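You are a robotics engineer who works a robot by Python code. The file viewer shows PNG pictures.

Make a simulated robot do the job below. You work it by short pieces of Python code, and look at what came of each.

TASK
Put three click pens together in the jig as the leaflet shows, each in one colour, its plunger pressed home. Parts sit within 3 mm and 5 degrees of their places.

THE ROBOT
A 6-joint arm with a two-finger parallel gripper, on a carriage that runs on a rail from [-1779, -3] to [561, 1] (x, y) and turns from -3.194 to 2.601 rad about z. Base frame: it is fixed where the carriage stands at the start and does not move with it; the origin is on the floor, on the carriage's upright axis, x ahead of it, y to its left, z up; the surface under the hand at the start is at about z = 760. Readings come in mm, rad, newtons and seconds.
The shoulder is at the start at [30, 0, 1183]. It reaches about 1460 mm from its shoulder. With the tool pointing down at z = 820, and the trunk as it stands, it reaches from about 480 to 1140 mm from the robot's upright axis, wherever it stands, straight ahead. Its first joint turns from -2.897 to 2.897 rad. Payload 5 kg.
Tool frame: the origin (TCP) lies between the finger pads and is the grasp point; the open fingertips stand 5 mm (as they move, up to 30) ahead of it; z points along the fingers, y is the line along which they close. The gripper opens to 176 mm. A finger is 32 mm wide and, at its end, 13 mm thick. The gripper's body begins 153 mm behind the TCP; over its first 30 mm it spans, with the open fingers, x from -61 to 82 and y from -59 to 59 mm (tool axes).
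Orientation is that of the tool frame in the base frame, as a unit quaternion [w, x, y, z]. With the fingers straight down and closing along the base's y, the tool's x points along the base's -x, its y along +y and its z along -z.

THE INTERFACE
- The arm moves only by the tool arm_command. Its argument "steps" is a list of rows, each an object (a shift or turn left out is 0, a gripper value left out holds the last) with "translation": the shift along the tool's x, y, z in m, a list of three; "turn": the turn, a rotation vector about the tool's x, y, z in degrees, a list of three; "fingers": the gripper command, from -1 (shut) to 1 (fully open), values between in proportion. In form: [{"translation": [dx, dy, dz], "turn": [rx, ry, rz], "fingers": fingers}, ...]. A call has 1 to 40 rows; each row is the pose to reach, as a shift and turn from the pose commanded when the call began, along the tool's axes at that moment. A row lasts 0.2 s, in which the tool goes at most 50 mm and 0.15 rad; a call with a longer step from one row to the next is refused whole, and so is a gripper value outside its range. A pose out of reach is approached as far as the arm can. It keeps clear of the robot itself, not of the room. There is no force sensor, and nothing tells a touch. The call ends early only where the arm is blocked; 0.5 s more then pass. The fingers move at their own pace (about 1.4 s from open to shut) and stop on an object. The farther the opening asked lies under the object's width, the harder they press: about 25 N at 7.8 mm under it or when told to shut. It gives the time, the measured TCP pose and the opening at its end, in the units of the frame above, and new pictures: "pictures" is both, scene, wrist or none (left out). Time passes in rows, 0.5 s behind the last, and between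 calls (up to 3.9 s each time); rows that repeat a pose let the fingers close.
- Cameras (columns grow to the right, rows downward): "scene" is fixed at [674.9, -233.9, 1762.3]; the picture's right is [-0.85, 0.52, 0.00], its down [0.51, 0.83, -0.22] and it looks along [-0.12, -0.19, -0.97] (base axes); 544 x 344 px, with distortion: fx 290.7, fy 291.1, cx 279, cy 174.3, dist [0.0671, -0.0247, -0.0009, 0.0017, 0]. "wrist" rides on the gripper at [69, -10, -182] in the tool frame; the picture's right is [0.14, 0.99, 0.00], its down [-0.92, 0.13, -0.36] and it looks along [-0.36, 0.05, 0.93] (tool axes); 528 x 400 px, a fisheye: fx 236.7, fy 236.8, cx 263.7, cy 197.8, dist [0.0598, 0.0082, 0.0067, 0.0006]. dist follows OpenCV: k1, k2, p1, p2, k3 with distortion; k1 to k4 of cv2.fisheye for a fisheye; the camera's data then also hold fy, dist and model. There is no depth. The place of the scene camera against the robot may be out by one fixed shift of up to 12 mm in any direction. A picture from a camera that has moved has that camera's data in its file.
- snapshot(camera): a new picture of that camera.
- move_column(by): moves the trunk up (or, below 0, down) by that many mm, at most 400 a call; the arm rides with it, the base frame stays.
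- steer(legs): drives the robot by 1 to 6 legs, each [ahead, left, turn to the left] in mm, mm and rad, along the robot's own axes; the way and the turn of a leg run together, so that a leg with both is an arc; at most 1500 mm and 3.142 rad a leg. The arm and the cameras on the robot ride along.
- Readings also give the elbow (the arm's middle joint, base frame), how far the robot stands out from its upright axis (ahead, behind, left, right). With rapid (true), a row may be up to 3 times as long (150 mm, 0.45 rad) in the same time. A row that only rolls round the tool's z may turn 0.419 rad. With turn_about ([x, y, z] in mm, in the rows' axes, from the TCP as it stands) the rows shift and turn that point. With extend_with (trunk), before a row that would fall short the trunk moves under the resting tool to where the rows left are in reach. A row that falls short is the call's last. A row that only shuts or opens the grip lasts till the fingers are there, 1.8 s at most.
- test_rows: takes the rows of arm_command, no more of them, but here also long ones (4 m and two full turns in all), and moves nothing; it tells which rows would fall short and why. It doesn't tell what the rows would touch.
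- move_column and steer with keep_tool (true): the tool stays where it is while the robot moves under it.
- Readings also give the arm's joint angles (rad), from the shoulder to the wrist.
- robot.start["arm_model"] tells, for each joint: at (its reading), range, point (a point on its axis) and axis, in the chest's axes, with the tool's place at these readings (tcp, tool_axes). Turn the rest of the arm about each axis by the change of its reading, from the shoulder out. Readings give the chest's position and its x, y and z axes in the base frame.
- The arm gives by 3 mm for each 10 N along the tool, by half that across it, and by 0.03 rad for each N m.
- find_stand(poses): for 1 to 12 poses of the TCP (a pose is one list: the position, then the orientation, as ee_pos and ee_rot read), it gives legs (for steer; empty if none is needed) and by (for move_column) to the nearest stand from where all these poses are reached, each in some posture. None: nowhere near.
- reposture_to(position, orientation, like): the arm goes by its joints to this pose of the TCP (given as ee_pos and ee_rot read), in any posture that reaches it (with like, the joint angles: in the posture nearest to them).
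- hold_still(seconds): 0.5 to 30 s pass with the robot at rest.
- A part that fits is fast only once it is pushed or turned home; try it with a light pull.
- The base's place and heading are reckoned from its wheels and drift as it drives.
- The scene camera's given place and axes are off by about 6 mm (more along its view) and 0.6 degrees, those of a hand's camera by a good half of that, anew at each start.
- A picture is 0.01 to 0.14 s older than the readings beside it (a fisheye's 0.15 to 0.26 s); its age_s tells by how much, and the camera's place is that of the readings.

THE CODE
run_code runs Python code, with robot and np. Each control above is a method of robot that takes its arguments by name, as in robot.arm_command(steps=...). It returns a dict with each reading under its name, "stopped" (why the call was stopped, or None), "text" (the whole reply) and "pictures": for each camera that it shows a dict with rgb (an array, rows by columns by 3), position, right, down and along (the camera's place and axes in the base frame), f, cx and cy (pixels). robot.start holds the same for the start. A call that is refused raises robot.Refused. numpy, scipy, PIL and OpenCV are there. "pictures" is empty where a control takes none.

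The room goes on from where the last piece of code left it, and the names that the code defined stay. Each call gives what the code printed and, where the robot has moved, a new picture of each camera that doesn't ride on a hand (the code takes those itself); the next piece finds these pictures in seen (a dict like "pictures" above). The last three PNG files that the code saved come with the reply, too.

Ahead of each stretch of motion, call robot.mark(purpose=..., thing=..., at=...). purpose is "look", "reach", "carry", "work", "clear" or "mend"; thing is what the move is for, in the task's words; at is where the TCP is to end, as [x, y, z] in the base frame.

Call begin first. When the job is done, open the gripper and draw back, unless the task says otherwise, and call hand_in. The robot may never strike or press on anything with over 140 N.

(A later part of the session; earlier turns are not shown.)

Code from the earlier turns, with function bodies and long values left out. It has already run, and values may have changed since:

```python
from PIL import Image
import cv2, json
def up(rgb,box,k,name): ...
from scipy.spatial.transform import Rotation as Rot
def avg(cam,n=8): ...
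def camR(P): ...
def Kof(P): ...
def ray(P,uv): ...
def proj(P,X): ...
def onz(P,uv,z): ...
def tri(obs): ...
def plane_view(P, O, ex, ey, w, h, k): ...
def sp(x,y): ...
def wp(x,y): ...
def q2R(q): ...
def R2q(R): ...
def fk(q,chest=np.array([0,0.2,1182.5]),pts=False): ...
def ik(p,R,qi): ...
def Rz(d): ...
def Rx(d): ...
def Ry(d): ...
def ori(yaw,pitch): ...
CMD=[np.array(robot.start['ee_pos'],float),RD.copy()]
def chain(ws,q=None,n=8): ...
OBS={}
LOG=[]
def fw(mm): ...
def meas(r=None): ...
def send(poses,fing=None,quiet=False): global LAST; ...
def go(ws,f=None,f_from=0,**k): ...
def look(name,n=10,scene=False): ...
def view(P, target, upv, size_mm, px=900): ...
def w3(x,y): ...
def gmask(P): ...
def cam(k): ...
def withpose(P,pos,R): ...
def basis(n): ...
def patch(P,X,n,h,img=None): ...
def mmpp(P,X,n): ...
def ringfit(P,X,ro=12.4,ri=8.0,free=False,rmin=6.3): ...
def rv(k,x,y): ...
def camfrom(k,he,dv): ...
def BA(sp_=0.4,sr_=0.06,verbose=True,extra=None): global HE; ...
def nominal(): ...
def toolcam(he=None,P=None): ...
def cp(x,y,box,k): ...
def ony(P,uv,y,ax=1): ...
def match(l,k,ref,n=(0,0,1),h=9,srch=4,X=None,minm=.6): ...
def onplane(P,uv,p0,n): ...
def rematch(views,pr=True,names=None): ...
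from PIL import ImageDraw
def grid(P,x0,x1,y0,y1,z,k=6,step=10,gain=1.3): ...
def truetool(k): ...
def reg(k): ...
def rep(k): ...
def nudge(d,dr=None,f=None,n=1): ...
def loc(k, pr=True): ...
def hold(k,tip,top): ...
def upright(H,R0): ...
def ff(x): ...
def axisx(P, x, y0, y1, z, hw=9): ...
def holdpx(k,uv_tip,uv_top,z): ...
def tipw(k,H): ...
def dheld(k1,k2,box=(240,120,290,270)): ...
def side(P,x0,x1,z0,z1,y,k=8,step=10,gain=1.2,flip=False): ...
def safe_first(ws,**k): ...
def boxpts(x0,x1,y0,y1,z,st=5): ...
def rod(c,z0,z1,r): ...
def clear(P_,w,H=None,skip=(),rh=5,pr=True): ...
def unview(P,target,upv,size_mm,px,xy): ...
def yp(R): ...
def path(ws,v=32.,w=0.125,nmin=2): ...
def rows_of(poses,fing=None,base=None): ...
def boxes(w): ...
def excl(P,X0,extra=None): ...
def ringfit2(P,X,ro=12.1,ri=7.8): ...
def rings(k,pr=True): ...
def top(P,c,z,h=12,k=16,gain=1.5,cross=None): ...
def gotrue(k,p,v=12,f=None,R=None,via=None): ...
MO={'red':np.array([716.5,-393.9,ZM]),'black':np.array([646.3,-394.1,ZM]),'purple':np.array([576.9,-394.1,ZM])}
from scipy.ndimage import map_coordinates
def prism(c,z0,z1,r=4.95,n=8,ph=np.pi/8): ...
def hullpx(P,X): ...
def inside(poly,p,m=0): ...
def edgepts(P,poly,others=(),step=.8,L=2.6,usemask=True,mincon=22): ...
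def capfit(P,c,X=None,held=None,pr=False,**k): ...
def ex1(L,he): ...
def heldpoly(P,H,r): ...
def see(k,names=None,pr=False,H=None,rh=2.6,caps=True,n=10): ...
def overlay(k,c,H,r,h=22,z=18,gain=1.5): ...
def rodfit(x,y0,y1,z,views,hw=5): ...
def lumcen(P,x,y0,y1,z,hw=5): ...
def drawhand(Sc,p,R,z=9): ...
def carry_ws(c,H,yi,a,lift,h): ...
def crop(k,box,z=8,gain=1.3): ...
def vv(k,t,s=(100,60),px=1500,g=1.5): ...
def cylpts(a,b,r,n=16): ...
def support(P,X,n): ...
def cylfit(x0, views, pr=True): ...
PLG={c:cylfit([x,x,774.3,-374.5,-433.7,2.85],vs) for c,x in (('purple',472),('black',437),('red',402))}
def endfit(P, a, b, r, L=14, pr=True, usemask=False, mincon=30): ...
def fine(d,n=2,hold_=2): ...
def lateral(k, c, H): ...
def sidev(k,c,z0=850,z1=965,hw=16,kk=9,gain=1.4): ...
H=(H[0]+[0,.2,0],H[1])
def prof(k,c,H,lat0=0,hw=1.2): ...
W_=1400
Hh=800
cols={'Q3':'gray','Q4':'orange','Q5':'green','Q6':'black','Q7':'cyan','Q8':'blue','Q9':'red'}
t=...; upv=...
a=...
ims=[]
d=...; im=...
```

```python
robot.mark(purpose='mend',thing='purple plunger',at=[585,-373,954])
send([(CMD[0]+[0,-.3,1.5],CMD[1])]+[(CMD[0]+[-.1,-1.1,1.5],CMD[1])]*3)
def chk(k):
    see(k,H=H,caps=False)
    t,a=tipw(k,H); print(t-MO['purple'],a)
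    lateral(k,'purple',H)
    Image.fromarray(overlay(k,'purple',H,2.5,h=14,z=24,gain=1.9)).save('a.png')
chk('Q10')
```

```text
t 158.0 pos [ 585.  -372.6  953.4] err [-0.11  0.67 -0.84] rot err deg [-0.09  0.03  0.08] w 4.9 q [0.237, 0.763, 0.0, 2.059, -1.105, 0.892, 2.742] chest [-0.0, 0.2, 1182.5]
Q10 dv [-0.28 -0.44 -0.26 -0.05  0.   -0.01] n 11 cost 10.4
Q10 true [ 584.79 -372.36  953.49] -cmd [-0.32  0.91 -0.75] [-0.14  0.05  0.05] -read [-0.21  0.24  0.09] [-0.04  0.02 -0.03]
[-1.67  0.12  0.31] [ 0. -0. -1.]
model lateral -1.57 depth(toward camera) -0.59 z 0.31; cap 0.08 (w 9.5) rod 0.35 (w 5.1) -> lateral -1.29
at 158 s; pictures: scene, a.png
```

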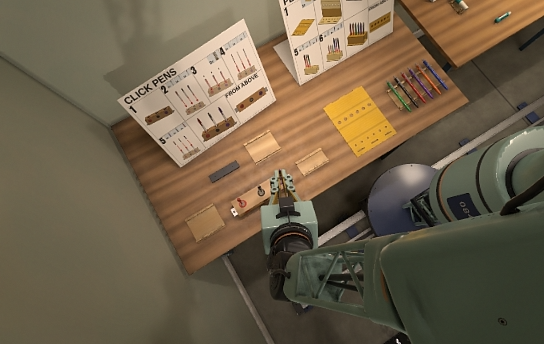

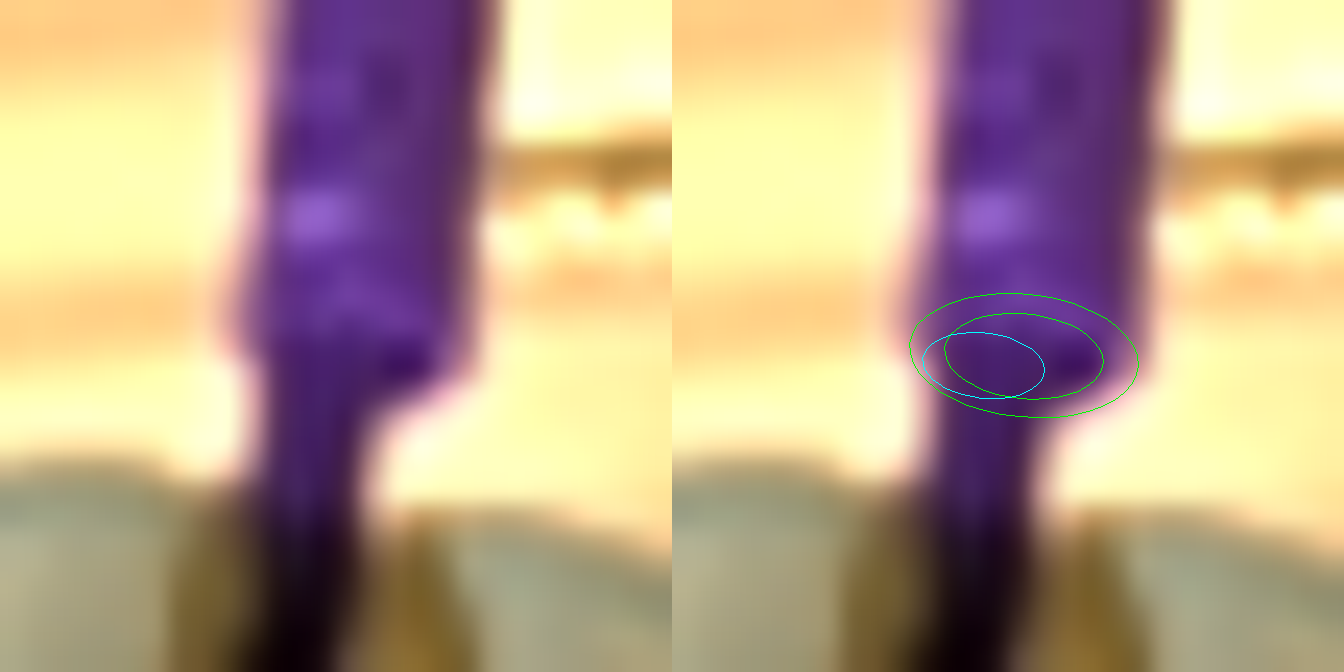

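```python
fine([1.25,-.6,.2],n=1,hold_=2)
chk('Q11')
```

```text
t 158.8 pos [ 585.8 -374.2  954.5] err [-0.56 -0.33  0.06] rot err deg [-0.09  0.03  0.08] w 4.9 q [0.237, 0.764, 0.0, 2.056, -1.103, 0.894, 2.738] chest [-0.0, 0.2, 1182.5]
Q11 dv [ 0.    0.45  0.35  0.06 -0.01 -0.12] n 11 cost 15.5
Q11 true [ 586.12 -373.31  953.5 ] -cmd [-0.23  0.56 -0.94] [-0.06  0.06  0.  ] -read [ 0.32  0.89 -1.  ] [ 0.04  0.04 -0.08]
[-0.37 -0.75  0.3 ] [ 0. -0. -1.]
model lateral -0.02 depth(toward camera) -0.84 z 0.30; cap 0.20 (w 9.5) rod 0.30 (w 5.1) -> lateral 0.08
at 159 s; pictures: scene, a.png
```

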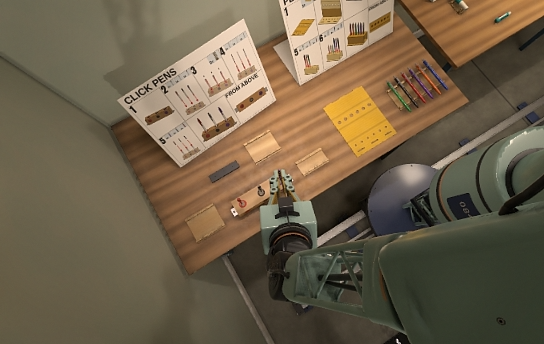

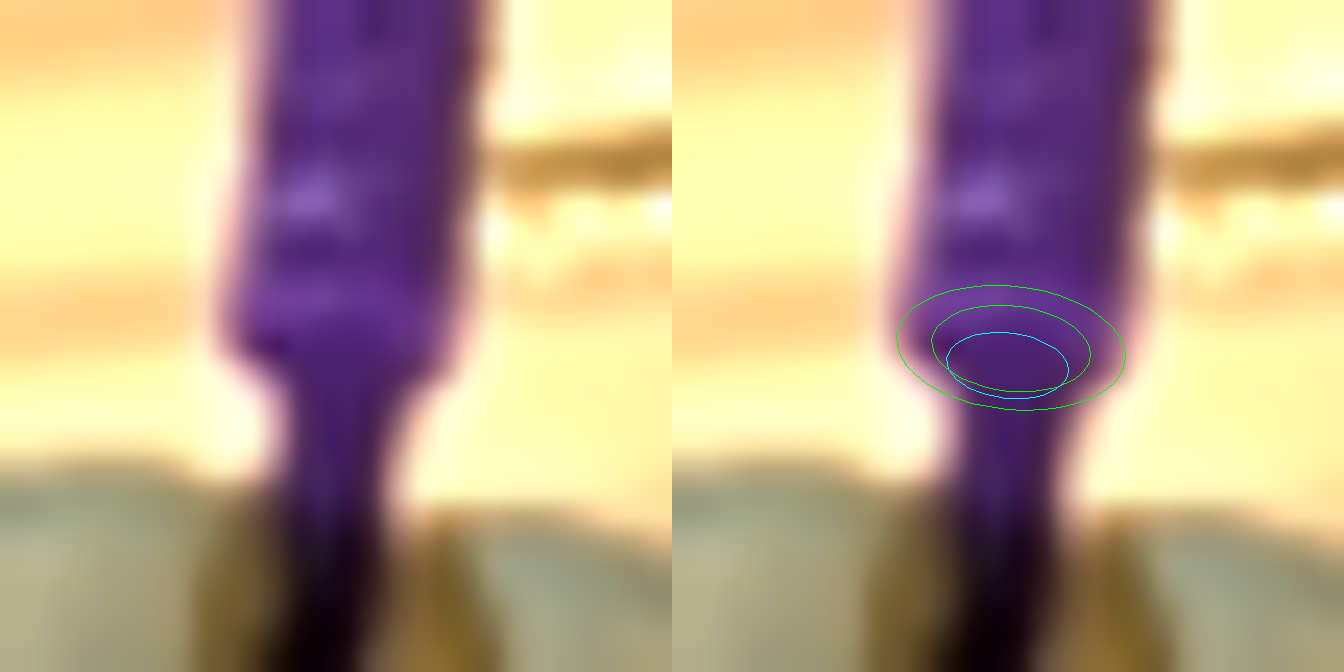

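```python
robot.mark(purpose='carry',thing='purple plunger',at=[586,-373,937])
fine([0,0,-4],n=2,hold_=2)
chk('Q12')
```

```text
t 159.7 pos [ 586.  -374.6  954.1] err [-0.36 -0.73  3.66] rot err deg [-0.52  0.11  0.26] w 4.9 q [0.237, 0.768, 0.0, 2.054, -1.108, 0.897, 2.745] chest [-0.2, 0.4, 1182.6]
Q12 dv [ 0.5  -0.29  0.03  0.01 -0.04  0.01] n 11 cost 14.6
Q12 true [ 586.35 -373.48  953.4 ] -cmd [-0.01  0.39  2.96] [-0.49  0.04  0.11] -read [ 0.35  1.12 -0.7 ] [ 0.03 -0.07 -0.15]
[-0.1  -1.28  0.35] [ 0.   -0.01 -1.  ]
model lateral 0.46 depth(toward camera) -1.20 z 0.35; cap 0.00 (w 9.4) rod 0.27 (w 5.0) -> lateral 0.73
at 160 s; pictures: scene, a.png
```

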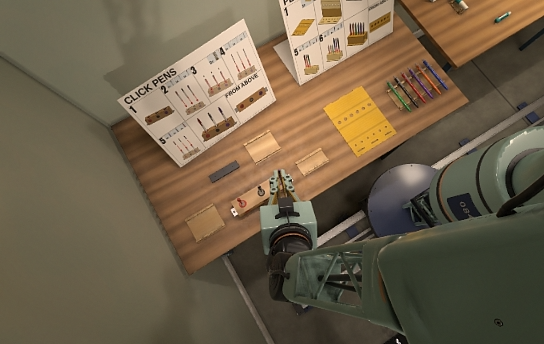

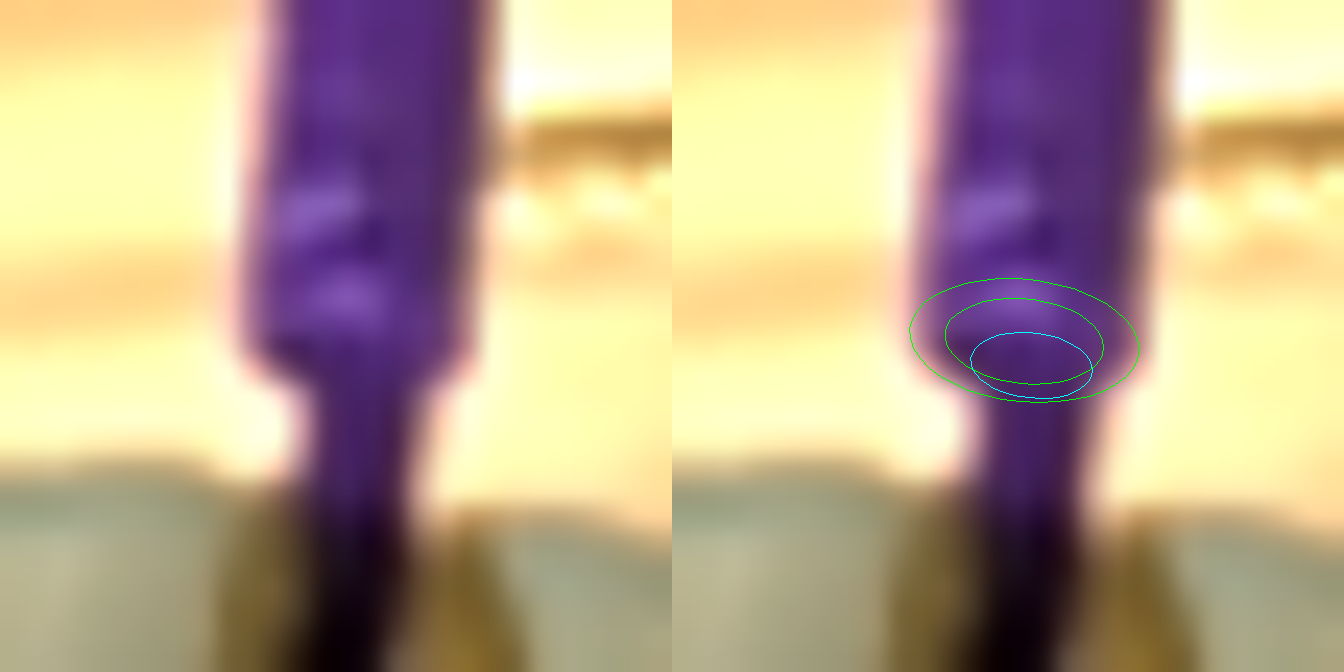

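```python
print(PLG)
ims=[]
for k in ['Y1','Y2','Z1','Z2','Q1','Q2']:
    P=cam(k); print(k,P['position'].round(0),truetool(k)[0].round(1))
    ims.append(np.clip(P['rgb']*1.3,0,255).astype(np.uint8))
Image.fromarray(np.vstack([np.hstack(ims[::2]),np.hstack(ims[1::2])])).save('a.png')
ims=[crop(k,(235,135,295,235),z=8,gain=1.8) for k in ['Y3','Z3','Q3','Q7']]
Image.fromarray(np.hstack(ims)).save('b.png')
```

```text
{'purple': array([ 471.91,  471.96,  774.79, -374.8 , -433.04,    2.91]), 'black': array([ 436.79,  436.87,  774.38, -374.91, -432.98,    2.72]), 'red': array([ 401.25,  401.11,  773.27, -374.41, -433.24,    2.6 ])}
Y1 [ 393. -500.  973.] [ 402.  -420.2  798.8]
Y2 [ 393. -500.  973.] [ 402.  -420.3  799.1]
Z1 [ 428. -500.  972.] [ 437.1 -419.9  797.8]
Z2 [ 428. -500.  972.] [ 436.9 -420.4  797.8]
Q1 [ 462. -498.  972.] [ 470.5 -418.   798.5]
Q2 [ 463. -500.  972.] [ 471.9 -420.2  798. ]
at 160 s; pictures: a.png, b.png
```

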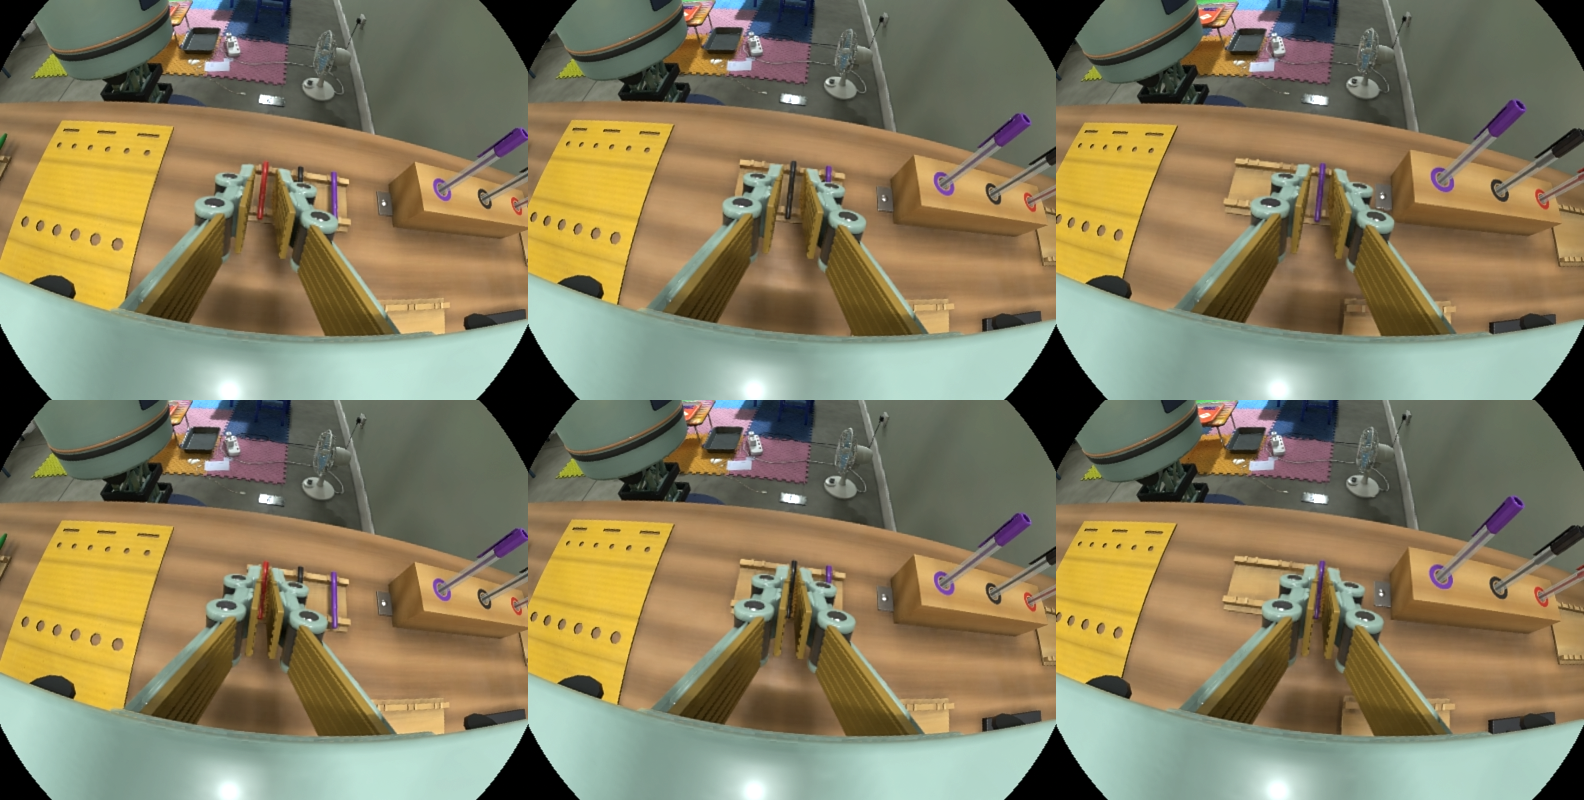

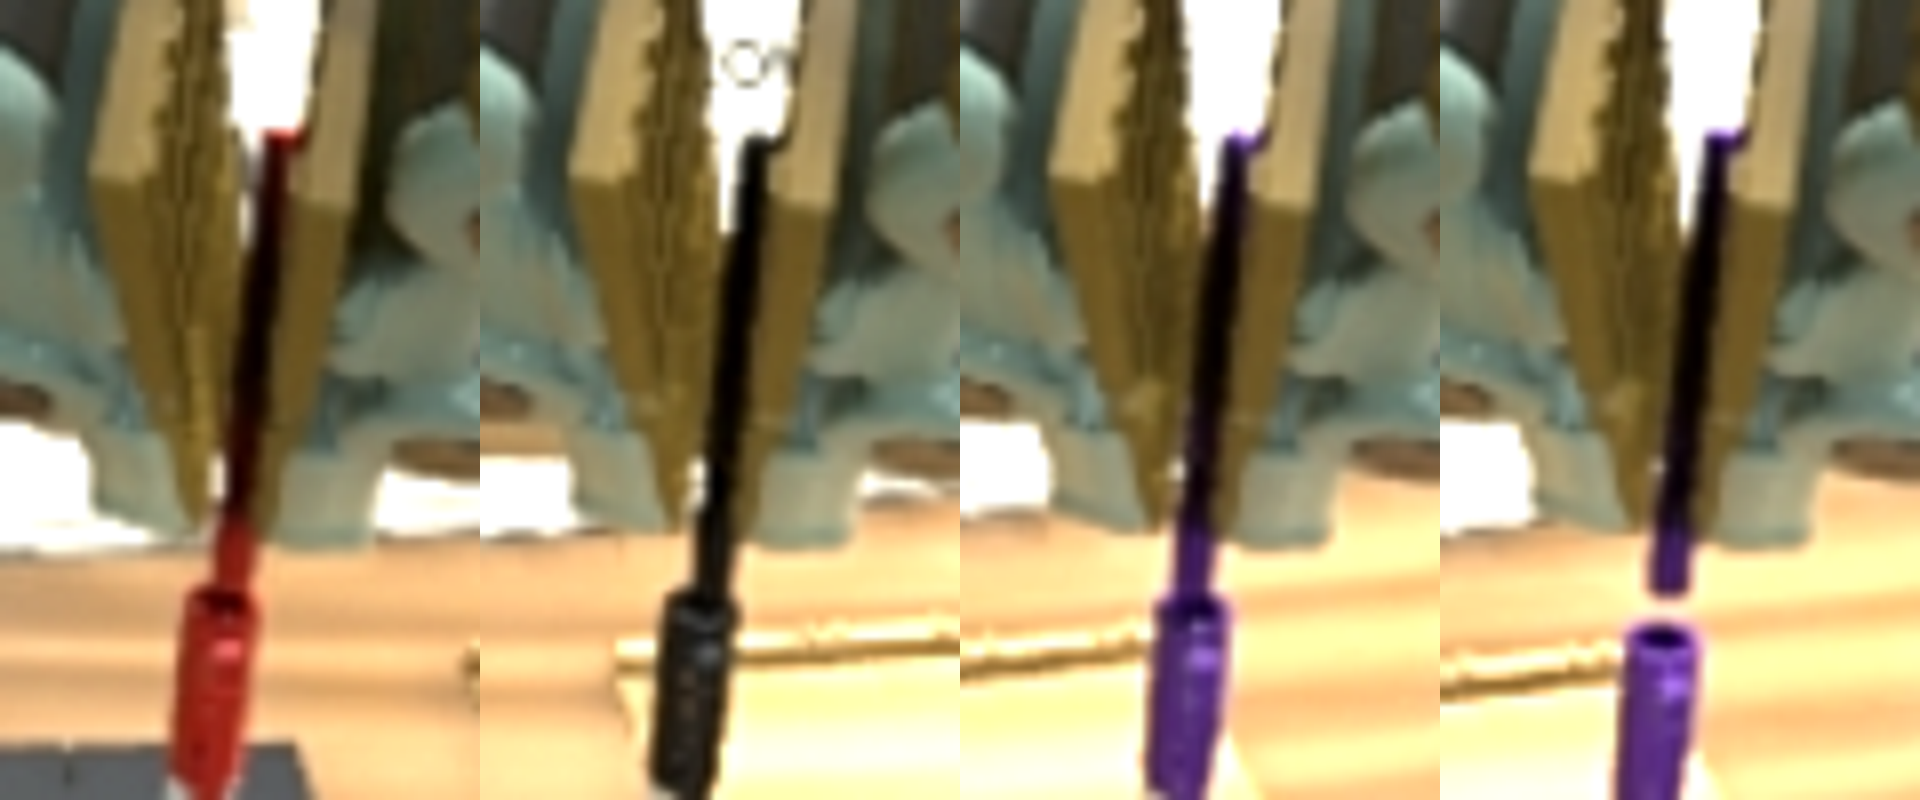

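```python
ims=[]
for k,c in [('Y1','red'),('Z1','black'),('Q1','purple'),('Y1','purple')]:
    P=cam(k); x=PLG[c][0]
    ims.append(np.clip(plane_view(P,np.array([x-10,-367,774.3]),[1,0,0],[0,-1,0],20,74,12)*1.4,0,255).astype(np.uint8))
Image.fromarray(np.hstack(ims)).save('a.png')
# best views down into the purple mouth
L_=[]
for k in OBS:
    try:
        P=cam(k); d=MO['purple']-P['position']; r=np.linalg.norm(d); u=proj(P,MO['purple'])[0]
        if 20<u[0]<508 and 20<u[1]<300 and r<330: L_.append((k,round(r),round(np.degrees(np.arcsin(-d[2]/r))),u.round(0)))
    except Exception as e: pass
print(L_)
```

```text
[('A', 316, 50, array([384., 233.])), ('B', 237, 61, array([385., 133.])), ('F', 265, 17, array([395., 210.])), ('G', 255, 13, array([404., 197.])), ('G2', 249, 4, array([415., 158.])), ('G3', 250, 4, array([415., 157.])), ('K3', 225, 15, array([339., 189.])), ('K4', 216, 4, array([350., 142.])), ('K5', 215, 4, array([350., 142.])), ('P3', 210, 17, array([265., 180.])), ('P4', 203, 5, array([271., 130.])), ('P5', 202, 5, array([271., 130.])), ('S1', 111, 66, array([165.,  72.])), ('S2', 91, 58, array([133.,  57.])), ('S3', 89, 58, array([132.,  56.])), ('S4', 89, 59, array([139.,  57.])), ('S5', 238, 77, array([267., 165.])), ('S6', 232, 76, array([263., 167.])), ('S7', 232, 76, array([264., 167.])), ('S8', 226, 76, array([266., 167.])), ('S9', 218, 75, array([266., 170.])), ('S10', 217, 75, array([266., 170.])), ('T1', 124, 38, array([28., 46.])), ('T2', 123, 38, array([28., 46.])), ('T3', 240, 70, array([196., 160.])), ('T4', 235, 69, array([194., 160.])), ('T5', 231, 69, array([193., 160.])), ('T6', 226, 68, array([190., 162.])), ('U3', 266, 58, array([132., 153.])), ('U4', 258, 57, array([128., 154.])), ('U5', 254, 56, array([125., 155.])), ('V3', 275, 25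, array([213., 121.])), ('V4', 257, 15, array([206., 163.])), ('V5', 258, 15, array([205., 163.])), ('W3', 242, 28, array([271., 116.])), ('W4', 224, 17, array([266., 162.])), ('W5', 225, 17, array([266., 162.])), ('W6', 225, 17, array([266., 162.])), ('X3', 310, 21, array([163., 123.])), ('X4', 297, 13, array([152., 160.])), ('X5', 297, 13, array([152., 161.])), ('Y3', 296, 26, array([150., 162.])), ('Y4', 294, 25, array([148., 164.])), ('Y5', 292, 24, array([147., 167.])), ('Y6', 286, 22, array([144., 178.])), ('Y7', 286, 22, array([144., 178.])), ('Z1', 193, 19, array([498., 118.])), ('Z2', 194, 19, array([498., 118.])), ('Z3', 262, 29, array([205., 163.])), ('Z4', 260, 29, array([203., 165.])), ('Z5', 257, 28, array([201., 169.])), ('Z6', 252, 25, array([200., 179.])), ('Z7', 252, 25, array([199., 179.])), ('Q1', 168, 22, array([464., 105.])), ('Q2', 168, 22, array([462., 101.])), ('Q3', 236, 33, array([265., 158.])), ('Q4', 234, 33, array([265., 160.])), ('Q5', 235, 32, array([265., 162.])), ('Q6', 234, 32, array([267., 161.])), ('Q7', 238, 34, array([266., 154.])), ('Q8', 235, 32, array([265., 159.])), ('Q9', 235, 32, array([266., 162.])), ('Q10', 234, 32, array([267., 161.])), ('Q11', 233, 32, array([266., 161.])), ('Q12', 233, 32, array([265., 161.]))]
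at 160 s; pictures: a.png
```

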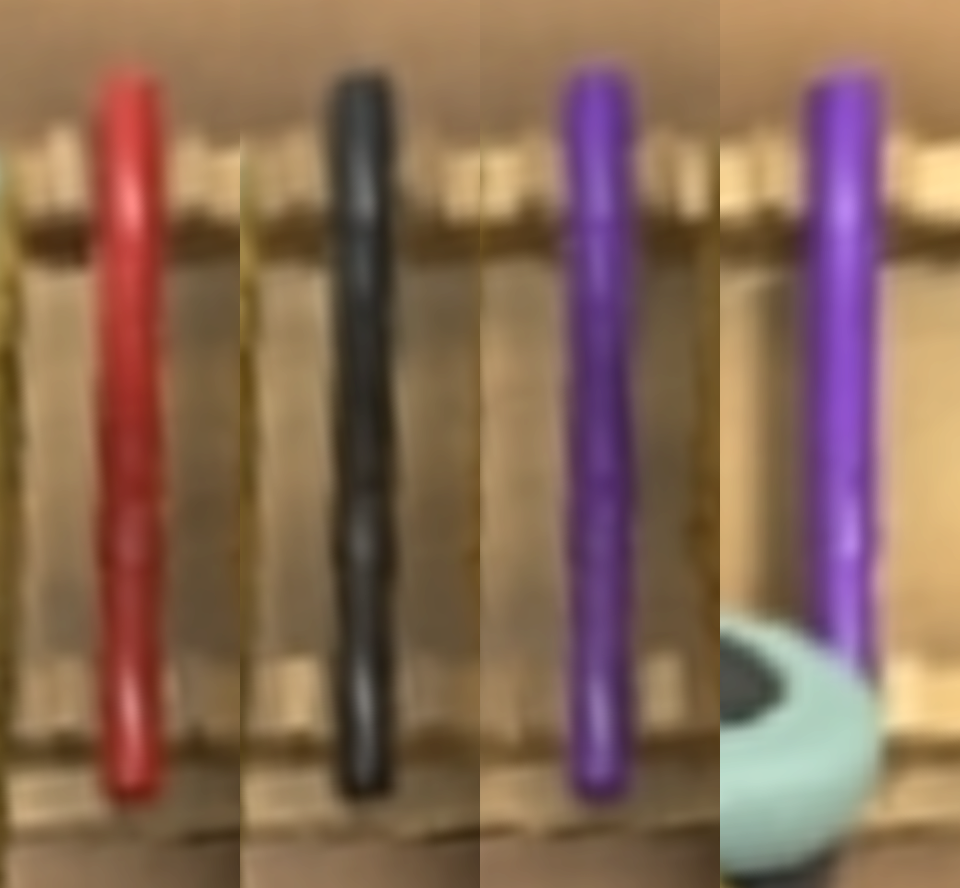

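```python
def lum(P): return P['rgb'].astype(float)@[.299,.587,.114]
def rect(k,c,h=7,z=28,lo=5,hi=60):
    P=cam(k); p,R=truetool(k); lat=R[:,1]
    los=MO[c]-P['position']; los/=np.linalg.norm(los); upv=np.cross(lat,los); upv/=np.linalg.norm(upv)
    if upv[2]<0: upv=-upv
    t=(np.arange(2*h*z)+.5)/z-h; A_,B_=np.meshgrid(t,-t)
    q=proj(P,MO[c]+A_.reshape(-1,1)*(-lat)+B_.reshape(-1,1)*upv)
    g=map_coordinates(lum(P),[q[:,1],q[:,0]],order=3).reshape(A_.shape)
    im=Image.fromarray(cv2.applyColorMap(np.clip((g-lo)/(hi-lo)*255,0,255).astype(np.uint8),cv2.COLORMAP_TURBO)[...,::-1].copy()); d=ImageDraw.Draw(im); d.text((5,5),k,fill='white'); d.line([h*z-8,h*z,h*z+8,h*z],fill='white'); d.line([h*z,h*z-8,h*z,h*z+8],fill='white')
    return np.array(im)
ims=[rect(k,'purple') for k in ['Q3','Q4','Q5','Q6','Q7','Q8','Q9','Q10','Q11','Q12']]+[rect('Y4','red',lo=10,hi=90),rect('Y5','red',lo=10,hi=90)]
Image.fromarray(np.vstack([np.hstack(ims[i:i+4]) for i in (0,4,8)])).save('a.png')
ims=[np.clip(plane_view(cam(k),MO['purple']+[-9,9,0],[1,0,0],[0,-1,0],18,18,25)*1.6,0,255).astype(np.uint8) for k in ['S2','S3','S4']]
Image.fromarray(np.hstack(ims)).save('b.png')
```

```text
at 160 s; pictures: a.png, b.png
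```

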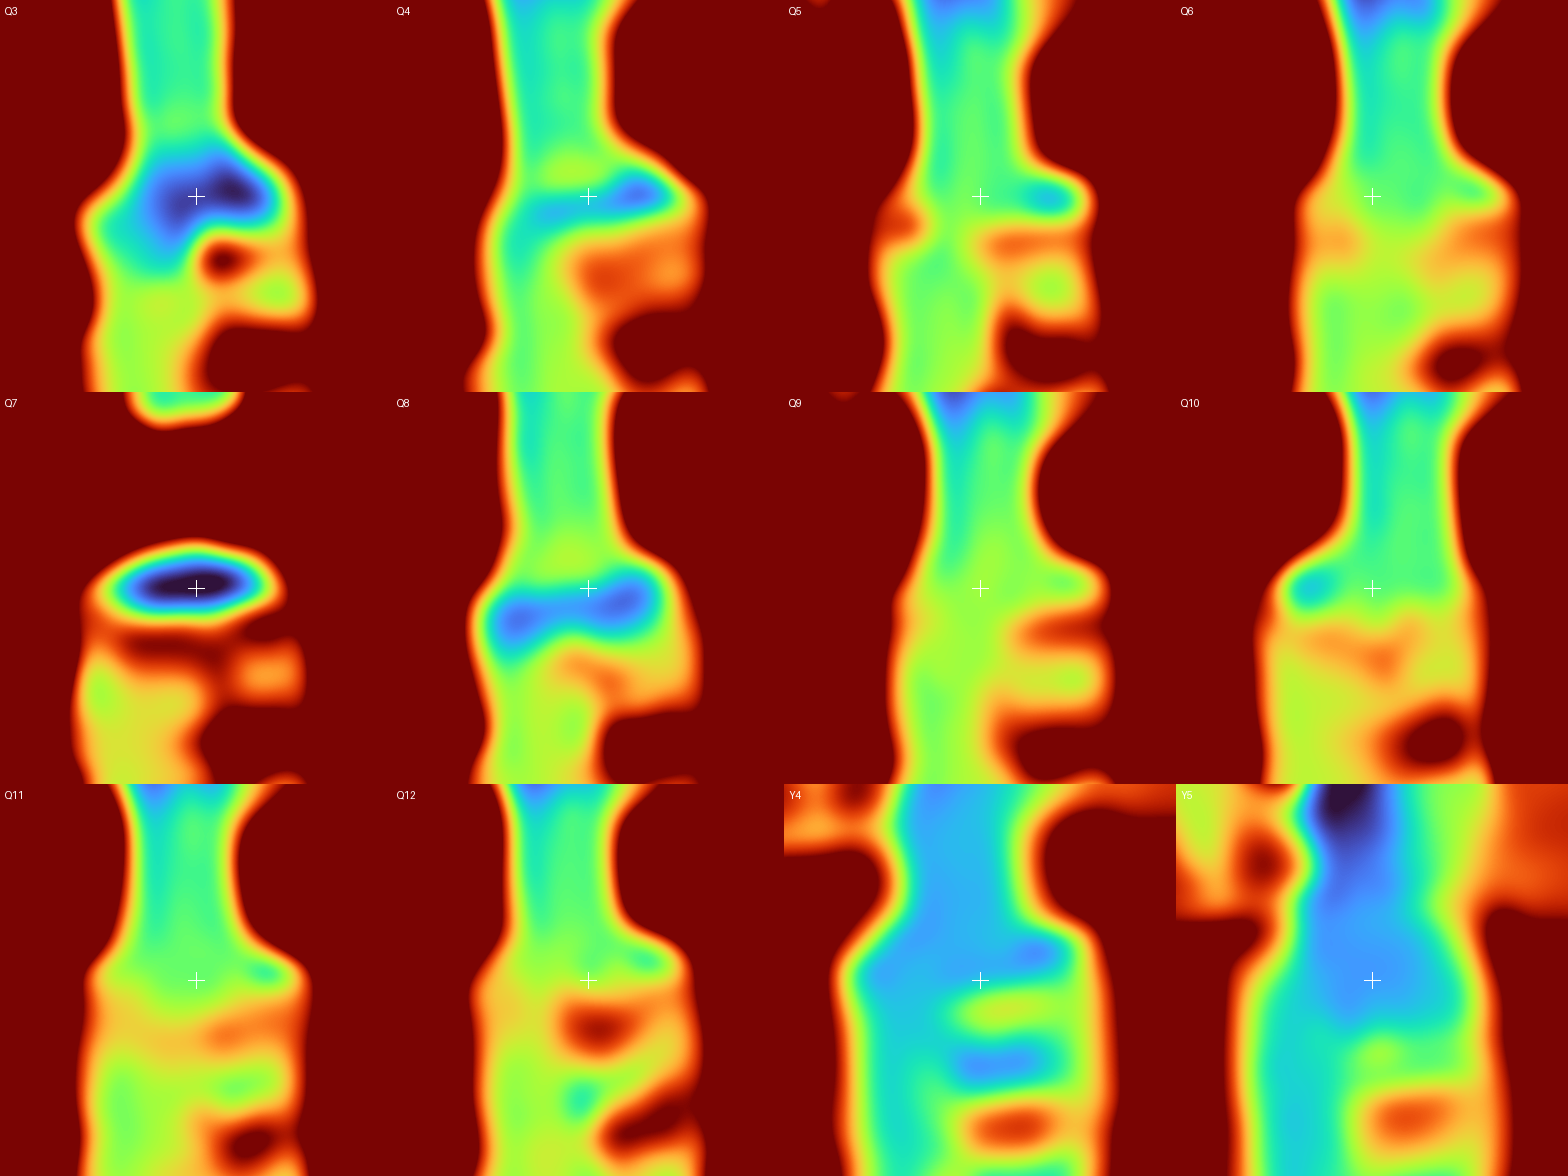

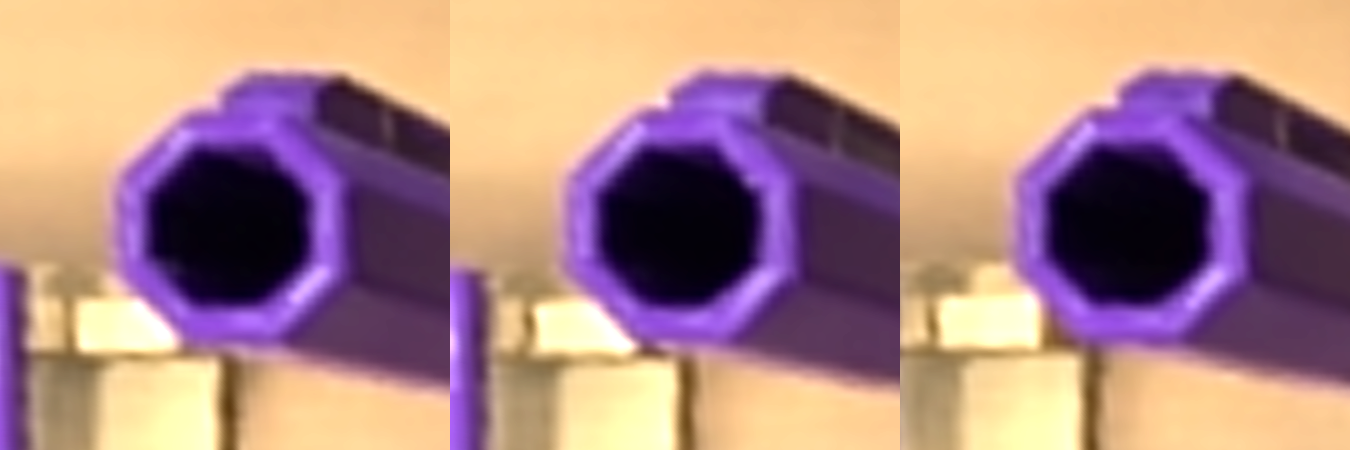

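```python
print(yp(CMD[1]), CMD[0]+CMD[1]@H[0]-MO['purple'])
y0,p0=yp(CMD[1]); R45=CMD[1].copy()
latv=R45[:,1].copy(); depv=np.cross([0,0,1],latv)
errs=[]
for k,l in zip(['Q3','Q4','Q5','Q6','Q7','Q8','Q9','Q10','Q11','Q12'],LOG[-10:]):
    e=tipw(k,H)[0]-(l[0]+l[1]@H[0]); errs.append(e); print(k,e.round(2))
em=np.mean(errs,0); em[2]=0.2; print(em)
def endpose(E,tl): 
    R=R45@Ry(tl); return (np.array(E)-R@H[0],R)
E0=CMD[0]+CMD[1]@H[0]
E1=MO['purple']+depv*.3+latv*(-.3)+[0,0,2.2]-em
P_=[endpose(E0+[0,0,4.5],0)]+[endpose((E0+[0,0,4.5])*(1-s)+E1*s,13*s) for s in (.2,.5,.8,1)]; P_+=[P_[-1]]*2
print(yp(P_[-1][1]),P_[-1][0], P_[-1][1]@(H[0]-H[1])/58.1)
print(robot.test_rows(steps=rows_of(P_))['text'])
clear(P_,5,skip=('purple',))
```

```text
[-115.    -44.99] [-0.09 -1.26 -2.8 ]
Q3 [-0.55  0.72  0.59]
Q4 [ 0.53 -0.2   0.8 ]
Q5 [1.07 0.65 0.4 ]
Q6 [-0.33  0.28  5.13]
Q7 [0.38 0.06 0.45]
Q8 [ 0.86 -0.39  1.43]
Q9 [0.93 0.53 0.98]
Q10 [-0.34  0.79 -0.69]
Q11 [-0.29  0.51 -0.91]
Q12 [-0.01 -0.02  3.15]
[0.23 0.29 0.2 ]
[-115.    -31.99] [ 581.49 -382.28  959.37] [ 0.1   0.2  -0.98]
every row is in reach
7 rows; clearances {'black': (31.3, 0, 'box1')}
at 160 s; pictures: scene
```

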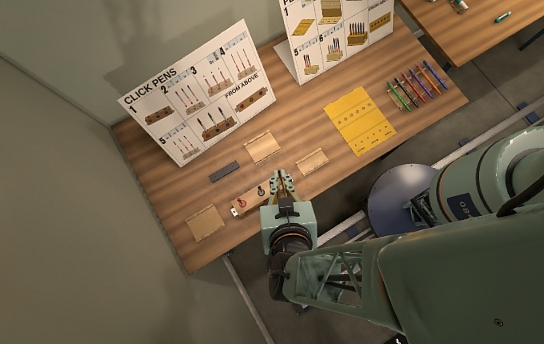

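```python
robot.mark(purpose='mend',thing='purple plunger',at=[float(v) for v in P_[-1][0]])
P_=[endpose(E0+[0,0,5.5],0)]+[endpose((E0+[0,0,6])*(1-s)+E1*s,13*s) for s in (.2,.5,.8,1)]; P_+=[P_[-1]]*2
send(P_)
see('Q13',H=H,caps=False)
def chk2(k):
    t,a=tipw(k,H); d=t-MO['purple']; print('end',d.round(2),'lat',(d@latv).round(2),'dep',(d@depv).round(2),a)
    lateral(k,'purple',H)
    Image.fromarray(overlay(k,'purple',H,2.7,h=14,z=24,gain=1.9)).save('a.png')
chk2('Q13')
```

```text
t 161.2 pos [ 581.5 -382.1  958.7] err [ 0.01  0.18 -0.67] rot err deg [ 0.35 -0.06  0.18] w 4.9 q [0.344, 0.679, 0.0, 2.073, -0.963, 0.691, 2.513] chest [-0.0, 0.2, 1182.5]
Q13 dv [-1.01 -0.09 -0.43 -0.06  0.07  0.05] n 11 cost 25.5
Q13 true [ 581.51 -382.69  959.01] -cmd [ 0.01 -0.41 -0.36] [0.18 0.05 0.22] -read [ 0.01 -0.59  0.31] [-0.18  0.11  0.04]
end [-0.35 -0.17  1.61] lat -0.24 dep -0.3 [ 0.1   0.21 -0.97]
model lateral -0.25 depth(toward camera) -0.30 z 1.61; cap 0.17 (w 9.5) rod 0.27 (w 5.2) -> lateral -0.15
at 161 s; pictures: scene, a.png
```

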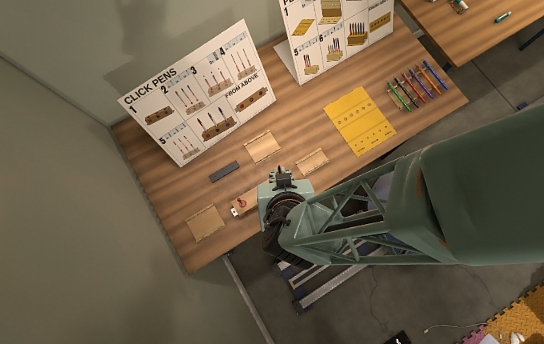

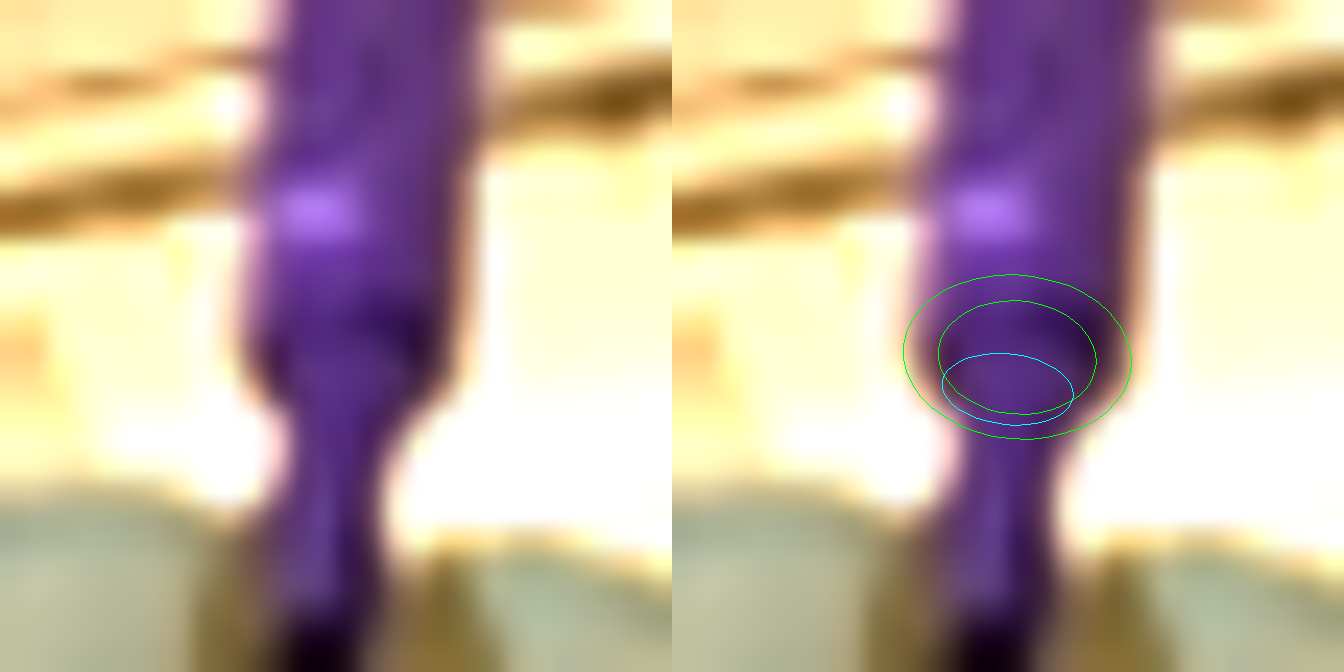

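```python
ims=[rect(k,'purple',lo=10,hi=70) for k in ['Q8','Q12','Q13']]
Image.fromarray(np.hstack(ims)).save('a.png')
ims=[crop(k,(250,140,282,230),z=11,gain=1.8) for k in ['Q3','Q7','Q11','Q12','Q13']]
Image.fromarray(np.hstack(ims)).save('b.png')
for k in ['Q7','Q13']:
    P=cam(k); p,R=truetool(k); a=R@(H[0]-H[1])/58.1
    print(k,proj(P,[p+R@H[0]+dd*depv*2.7 for dd in(-1,0,1)]).round(1).tolist(),proj(P,[MO['purple']+dd*depv for dd in(-4.7,-3.2,0,3.2,4.7)]).round(1).tolist())
    u=np.round(proj(P,p+R@H[0])[0]).astype(int); print(u); print(lum(P)[u[1]-9:u[1]+6,u[0]-6:u[0]+7].round().astype(int))
capfit(cam('Q13'),'purple',held=heldpoly(cam('Q13'),H,2.7),pr=True)
```

```text
Q7 [[265.2, 163.2], [265.5, 161.7], [265.8, 160.3]] [[265.9, 157.0], [266.1, 156.2], [266.4, 154.5], [266.7, 152.7], [266.9, 151.9]]
[265 162]
[[145 146 138  99  67  63  55  47  52  56  56  48  72]
 [137 137 133 105  65  32  16  11  14  19  34  50  72]
 [124 125 125 111  79  41  16   7   7  10  24  48  80]
 [118 117 120 115 101  81  64  44  41  47  64  88 113]
 [121 122 123 124 122 119 114 103 100 104 113 124 133]
 [130 132 133 135 138 140 142 140 138 140 142 142 141]
 [141 141 143 146 142 133 123 123 123 136 146 148 144]
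 [148 148 149 151 129  93  70  69  71 103 136 150 147]
 [151 149 152 152 108  48  30  30  32  64 114 150 149]
 [151 150 151 147 100  39  26  28  28  59 112 151 149]
 [150 149 151 145  99  39  27  28  28  59 111 148 145]
 [148 148 149 142  96  38  28  28  27  59 108 143 139]
 [130 139 143 130  86  35  27  27  28  65 111 137 133]
 [101 116 120 101  64  30  27  25  30  76 118 132 128]
 [ 80  83  78  61  40  25  27  22  30  81 116 119 118]]
Q13 [[265.1, 163.7], [265.5, 161.7], [265.8, 159.8]] [[265.3, 163.7], [265.5, 162.7], [265.9, 160.4], [266.3, 158.1], [266.5, 157.0]]
[265 162]
[[ 70  76  77  63  52  53  56  57  46  41  38  39  74]
 [ 83  94  91  74  67  79  79  66  48  40  36  38  76]
 [152 162 146 100  69  72  72  65  49  40  36  39  80]
 [146 160 141  93  56  50  48  45  39  38  35  39  84]
 [153 164 130  83  51  41  42  42  37  36  36  40  87]
 [166 172 125  77  47  37  38  36  28  27  28  38  90]
 [174 175 121  68  38  32  34  29  23  19  19  40 100]
 [175 174 123  60  28  33  34  33  31  24  18  46 114]
 [175 177 143  72  30  37  39  37  35  33  26  54 123]
 [181 188 177 109  50  35  38  36  33  30  41  89 160]
 [189 193 197 161  99  44  37  34  28  40  90 154 192]
 [194 200 206 183 117  49  36  33  30  70 138 195 205]
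 [169 194 206 173 105  45  39  32  38 103 173 209 205]
 [123 157 174 134  75  39  41  30  46 125 192 208 203]
 [ 87  95 103  77  46  38  43  27  46 130 187 190 188]]
purple n 21 shift px [0.15 0.25] bias -0.11 sd [0.08 0.31] rms 0.25 -> on z [ 576.74 -394.39  907.89]
at 161 s; pictures: a.png, b.png
```

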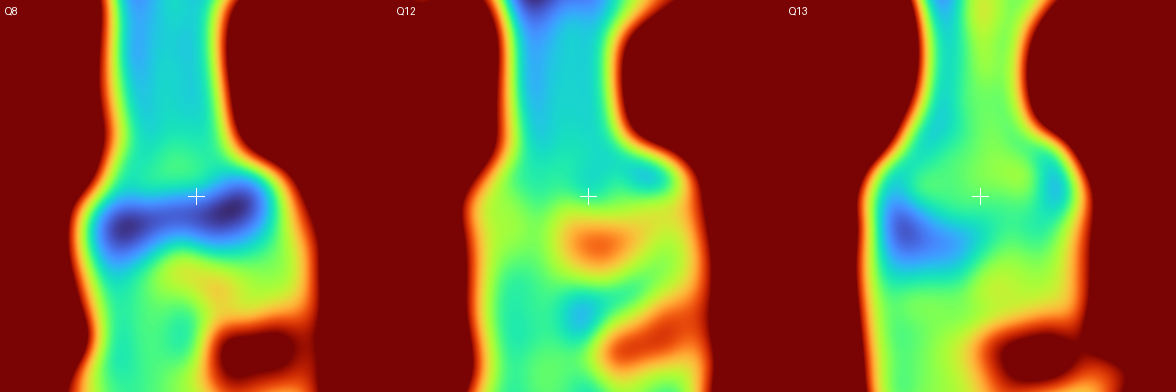

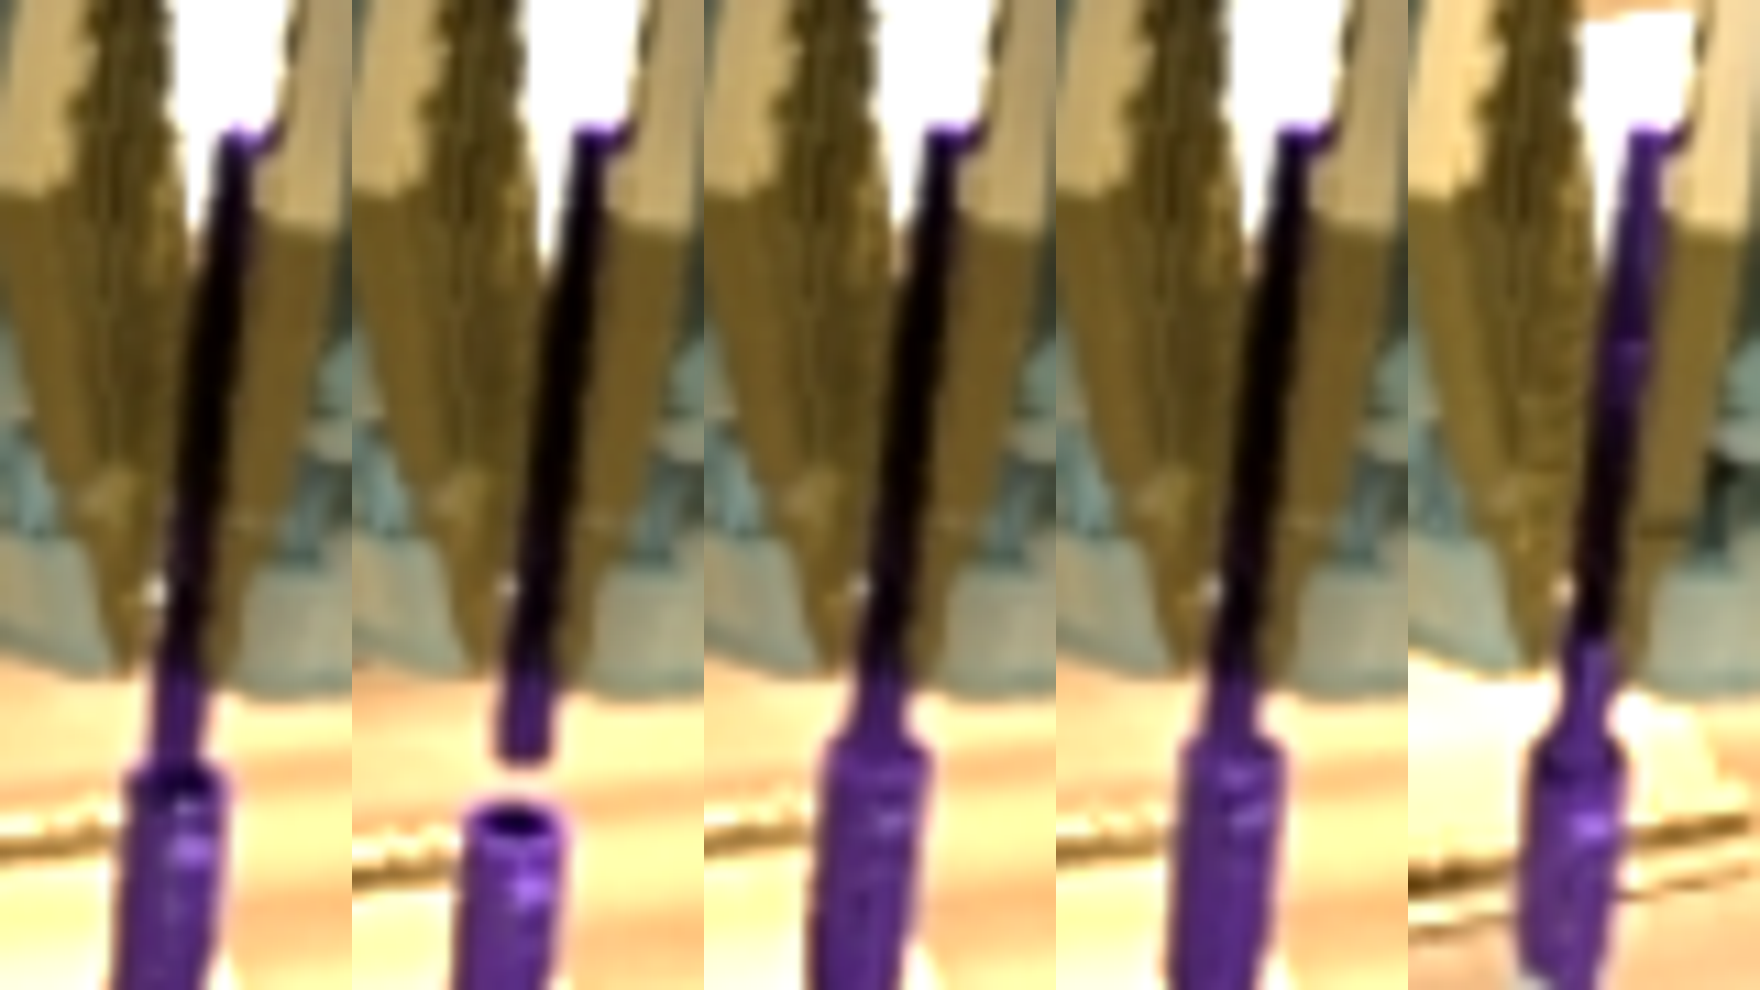

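```python
robot.mark(purpose='carry',thing='purple plunger',at=[586,-373,937])
c0=CMD[0].copy(); R_=CMD[1].copy()
send([(c0+depv*.4+[0,0,-1.8],R_),(c0-depv*.2+[0,0,-3.2],R_)]+[(c0-depv*.5+[0,0,-4.2],R_)]*3)
see('Q14',H=H,caps=False); chk2('Q14')
```

```text
t 162.3 pos [ 581.6 -382.8  956. ] err [ 0.32 -0.07  0.83] rot err deg [ 0.19 -0.    0.25] w 4.9 q [0.342, 0.682, 0.0, 2.073, -0.97, 0.693, 2.522] chest [-0.1, 0.3, 1182.5]
Q14 dv [-0.35 -0.55 -0.14  0.03  0.1   0.  ] n 11 cost 15.8
Q14 true [ 581.54 -382.47  956.51] -cmd [0.26 0.26 1.34] [0.1  0.05 0.17] -read [-0.06  0.33  0.51] [-0.09  0.05 -0.08]
end [-0.33 -0.01 -0.88] lat -0.3 dep -0.15 [ 0.1   0.2  -0.97]
model lateral -0.30 depth(toward camera) -0.15 z -0.88; cap 0.10 (w 9.6) rod 0.18 (w 5.7) -> lateral -0.22
at 162 s; pictures: scene, a.png
```

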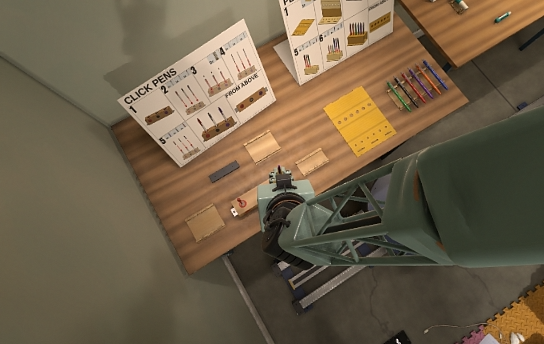

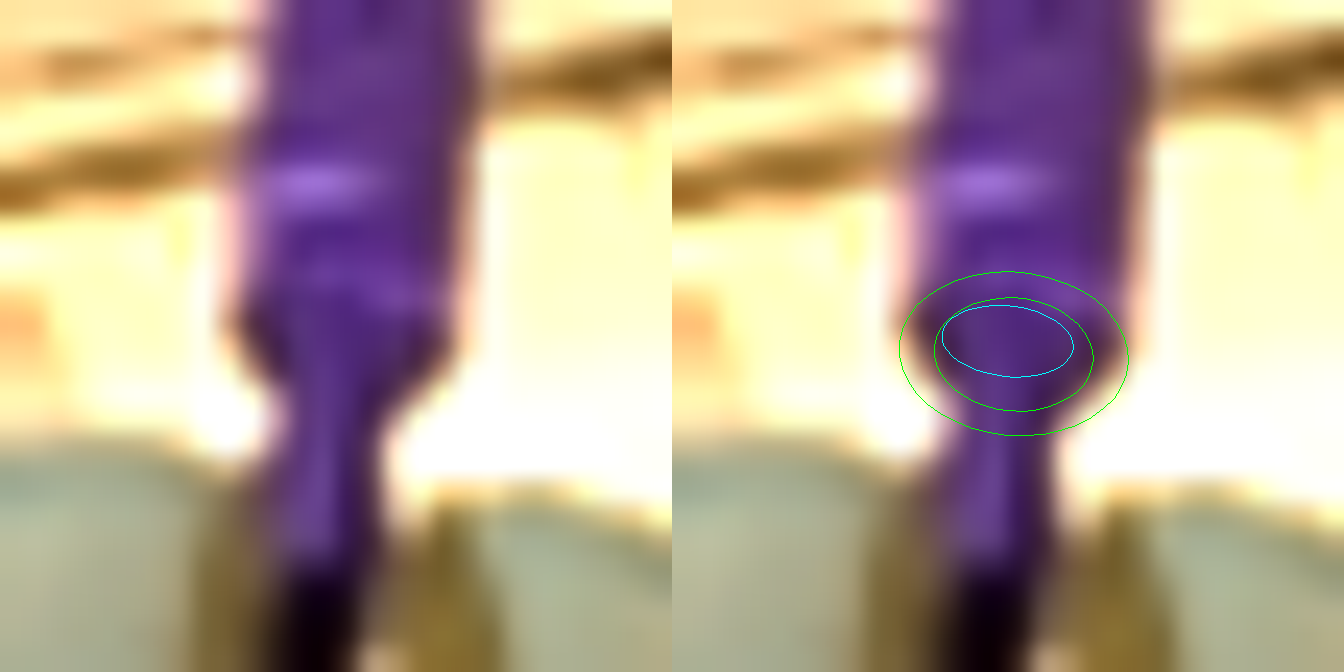

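```python
E0=CMD[0]+CMD[1]@H[0]
P_=[endpose(E0-depv*.5+[0,0,-.9],12.5),endpose(E0-depv*.5+[0,0,-1.9],11),endpose(E0-depv*.4+[0,0,-2.6],9)]; P_+=[P_[-1]]*2
send(P_)
see('Q15',H=H,caps=False); chk2('Q15')
```

```text
t 163.4 pos [ 582.2 -381.6  953.3] err [-0.36 -1.6   1.74] rot err deg [-0.12 -0.24  0.17] w 4.9 q [0.309, 0.707, 0.0, 2.073, -1.035, 0.747, 2.615] chest [-0.3, 0.3, 1182.6]
Q15 dv [-0.41 -0.02  0.29 -0.08  0.13  0.07] n 10 cost 13.1
Q15 true [ 582.7  -381.07  954.18] -cmd [ 0.14 -1.07  2.62] [-0.21 -0.08  0.15] -read [0.5  0.53 0.88] [-0.1   0.16 -0.03]
end [-0.51 -1.98 -2.13] lat 0.36 dep -2.01 [ 0.07  0.14 -0.99]
model lateral 0.35 depth(toward camera) -2.01 z -2.13; cap 0.50 (w 9.7) rod 0.35 (w 5.2) -> lateral 0.20
at 163 s; pictures: scene, a.png
```

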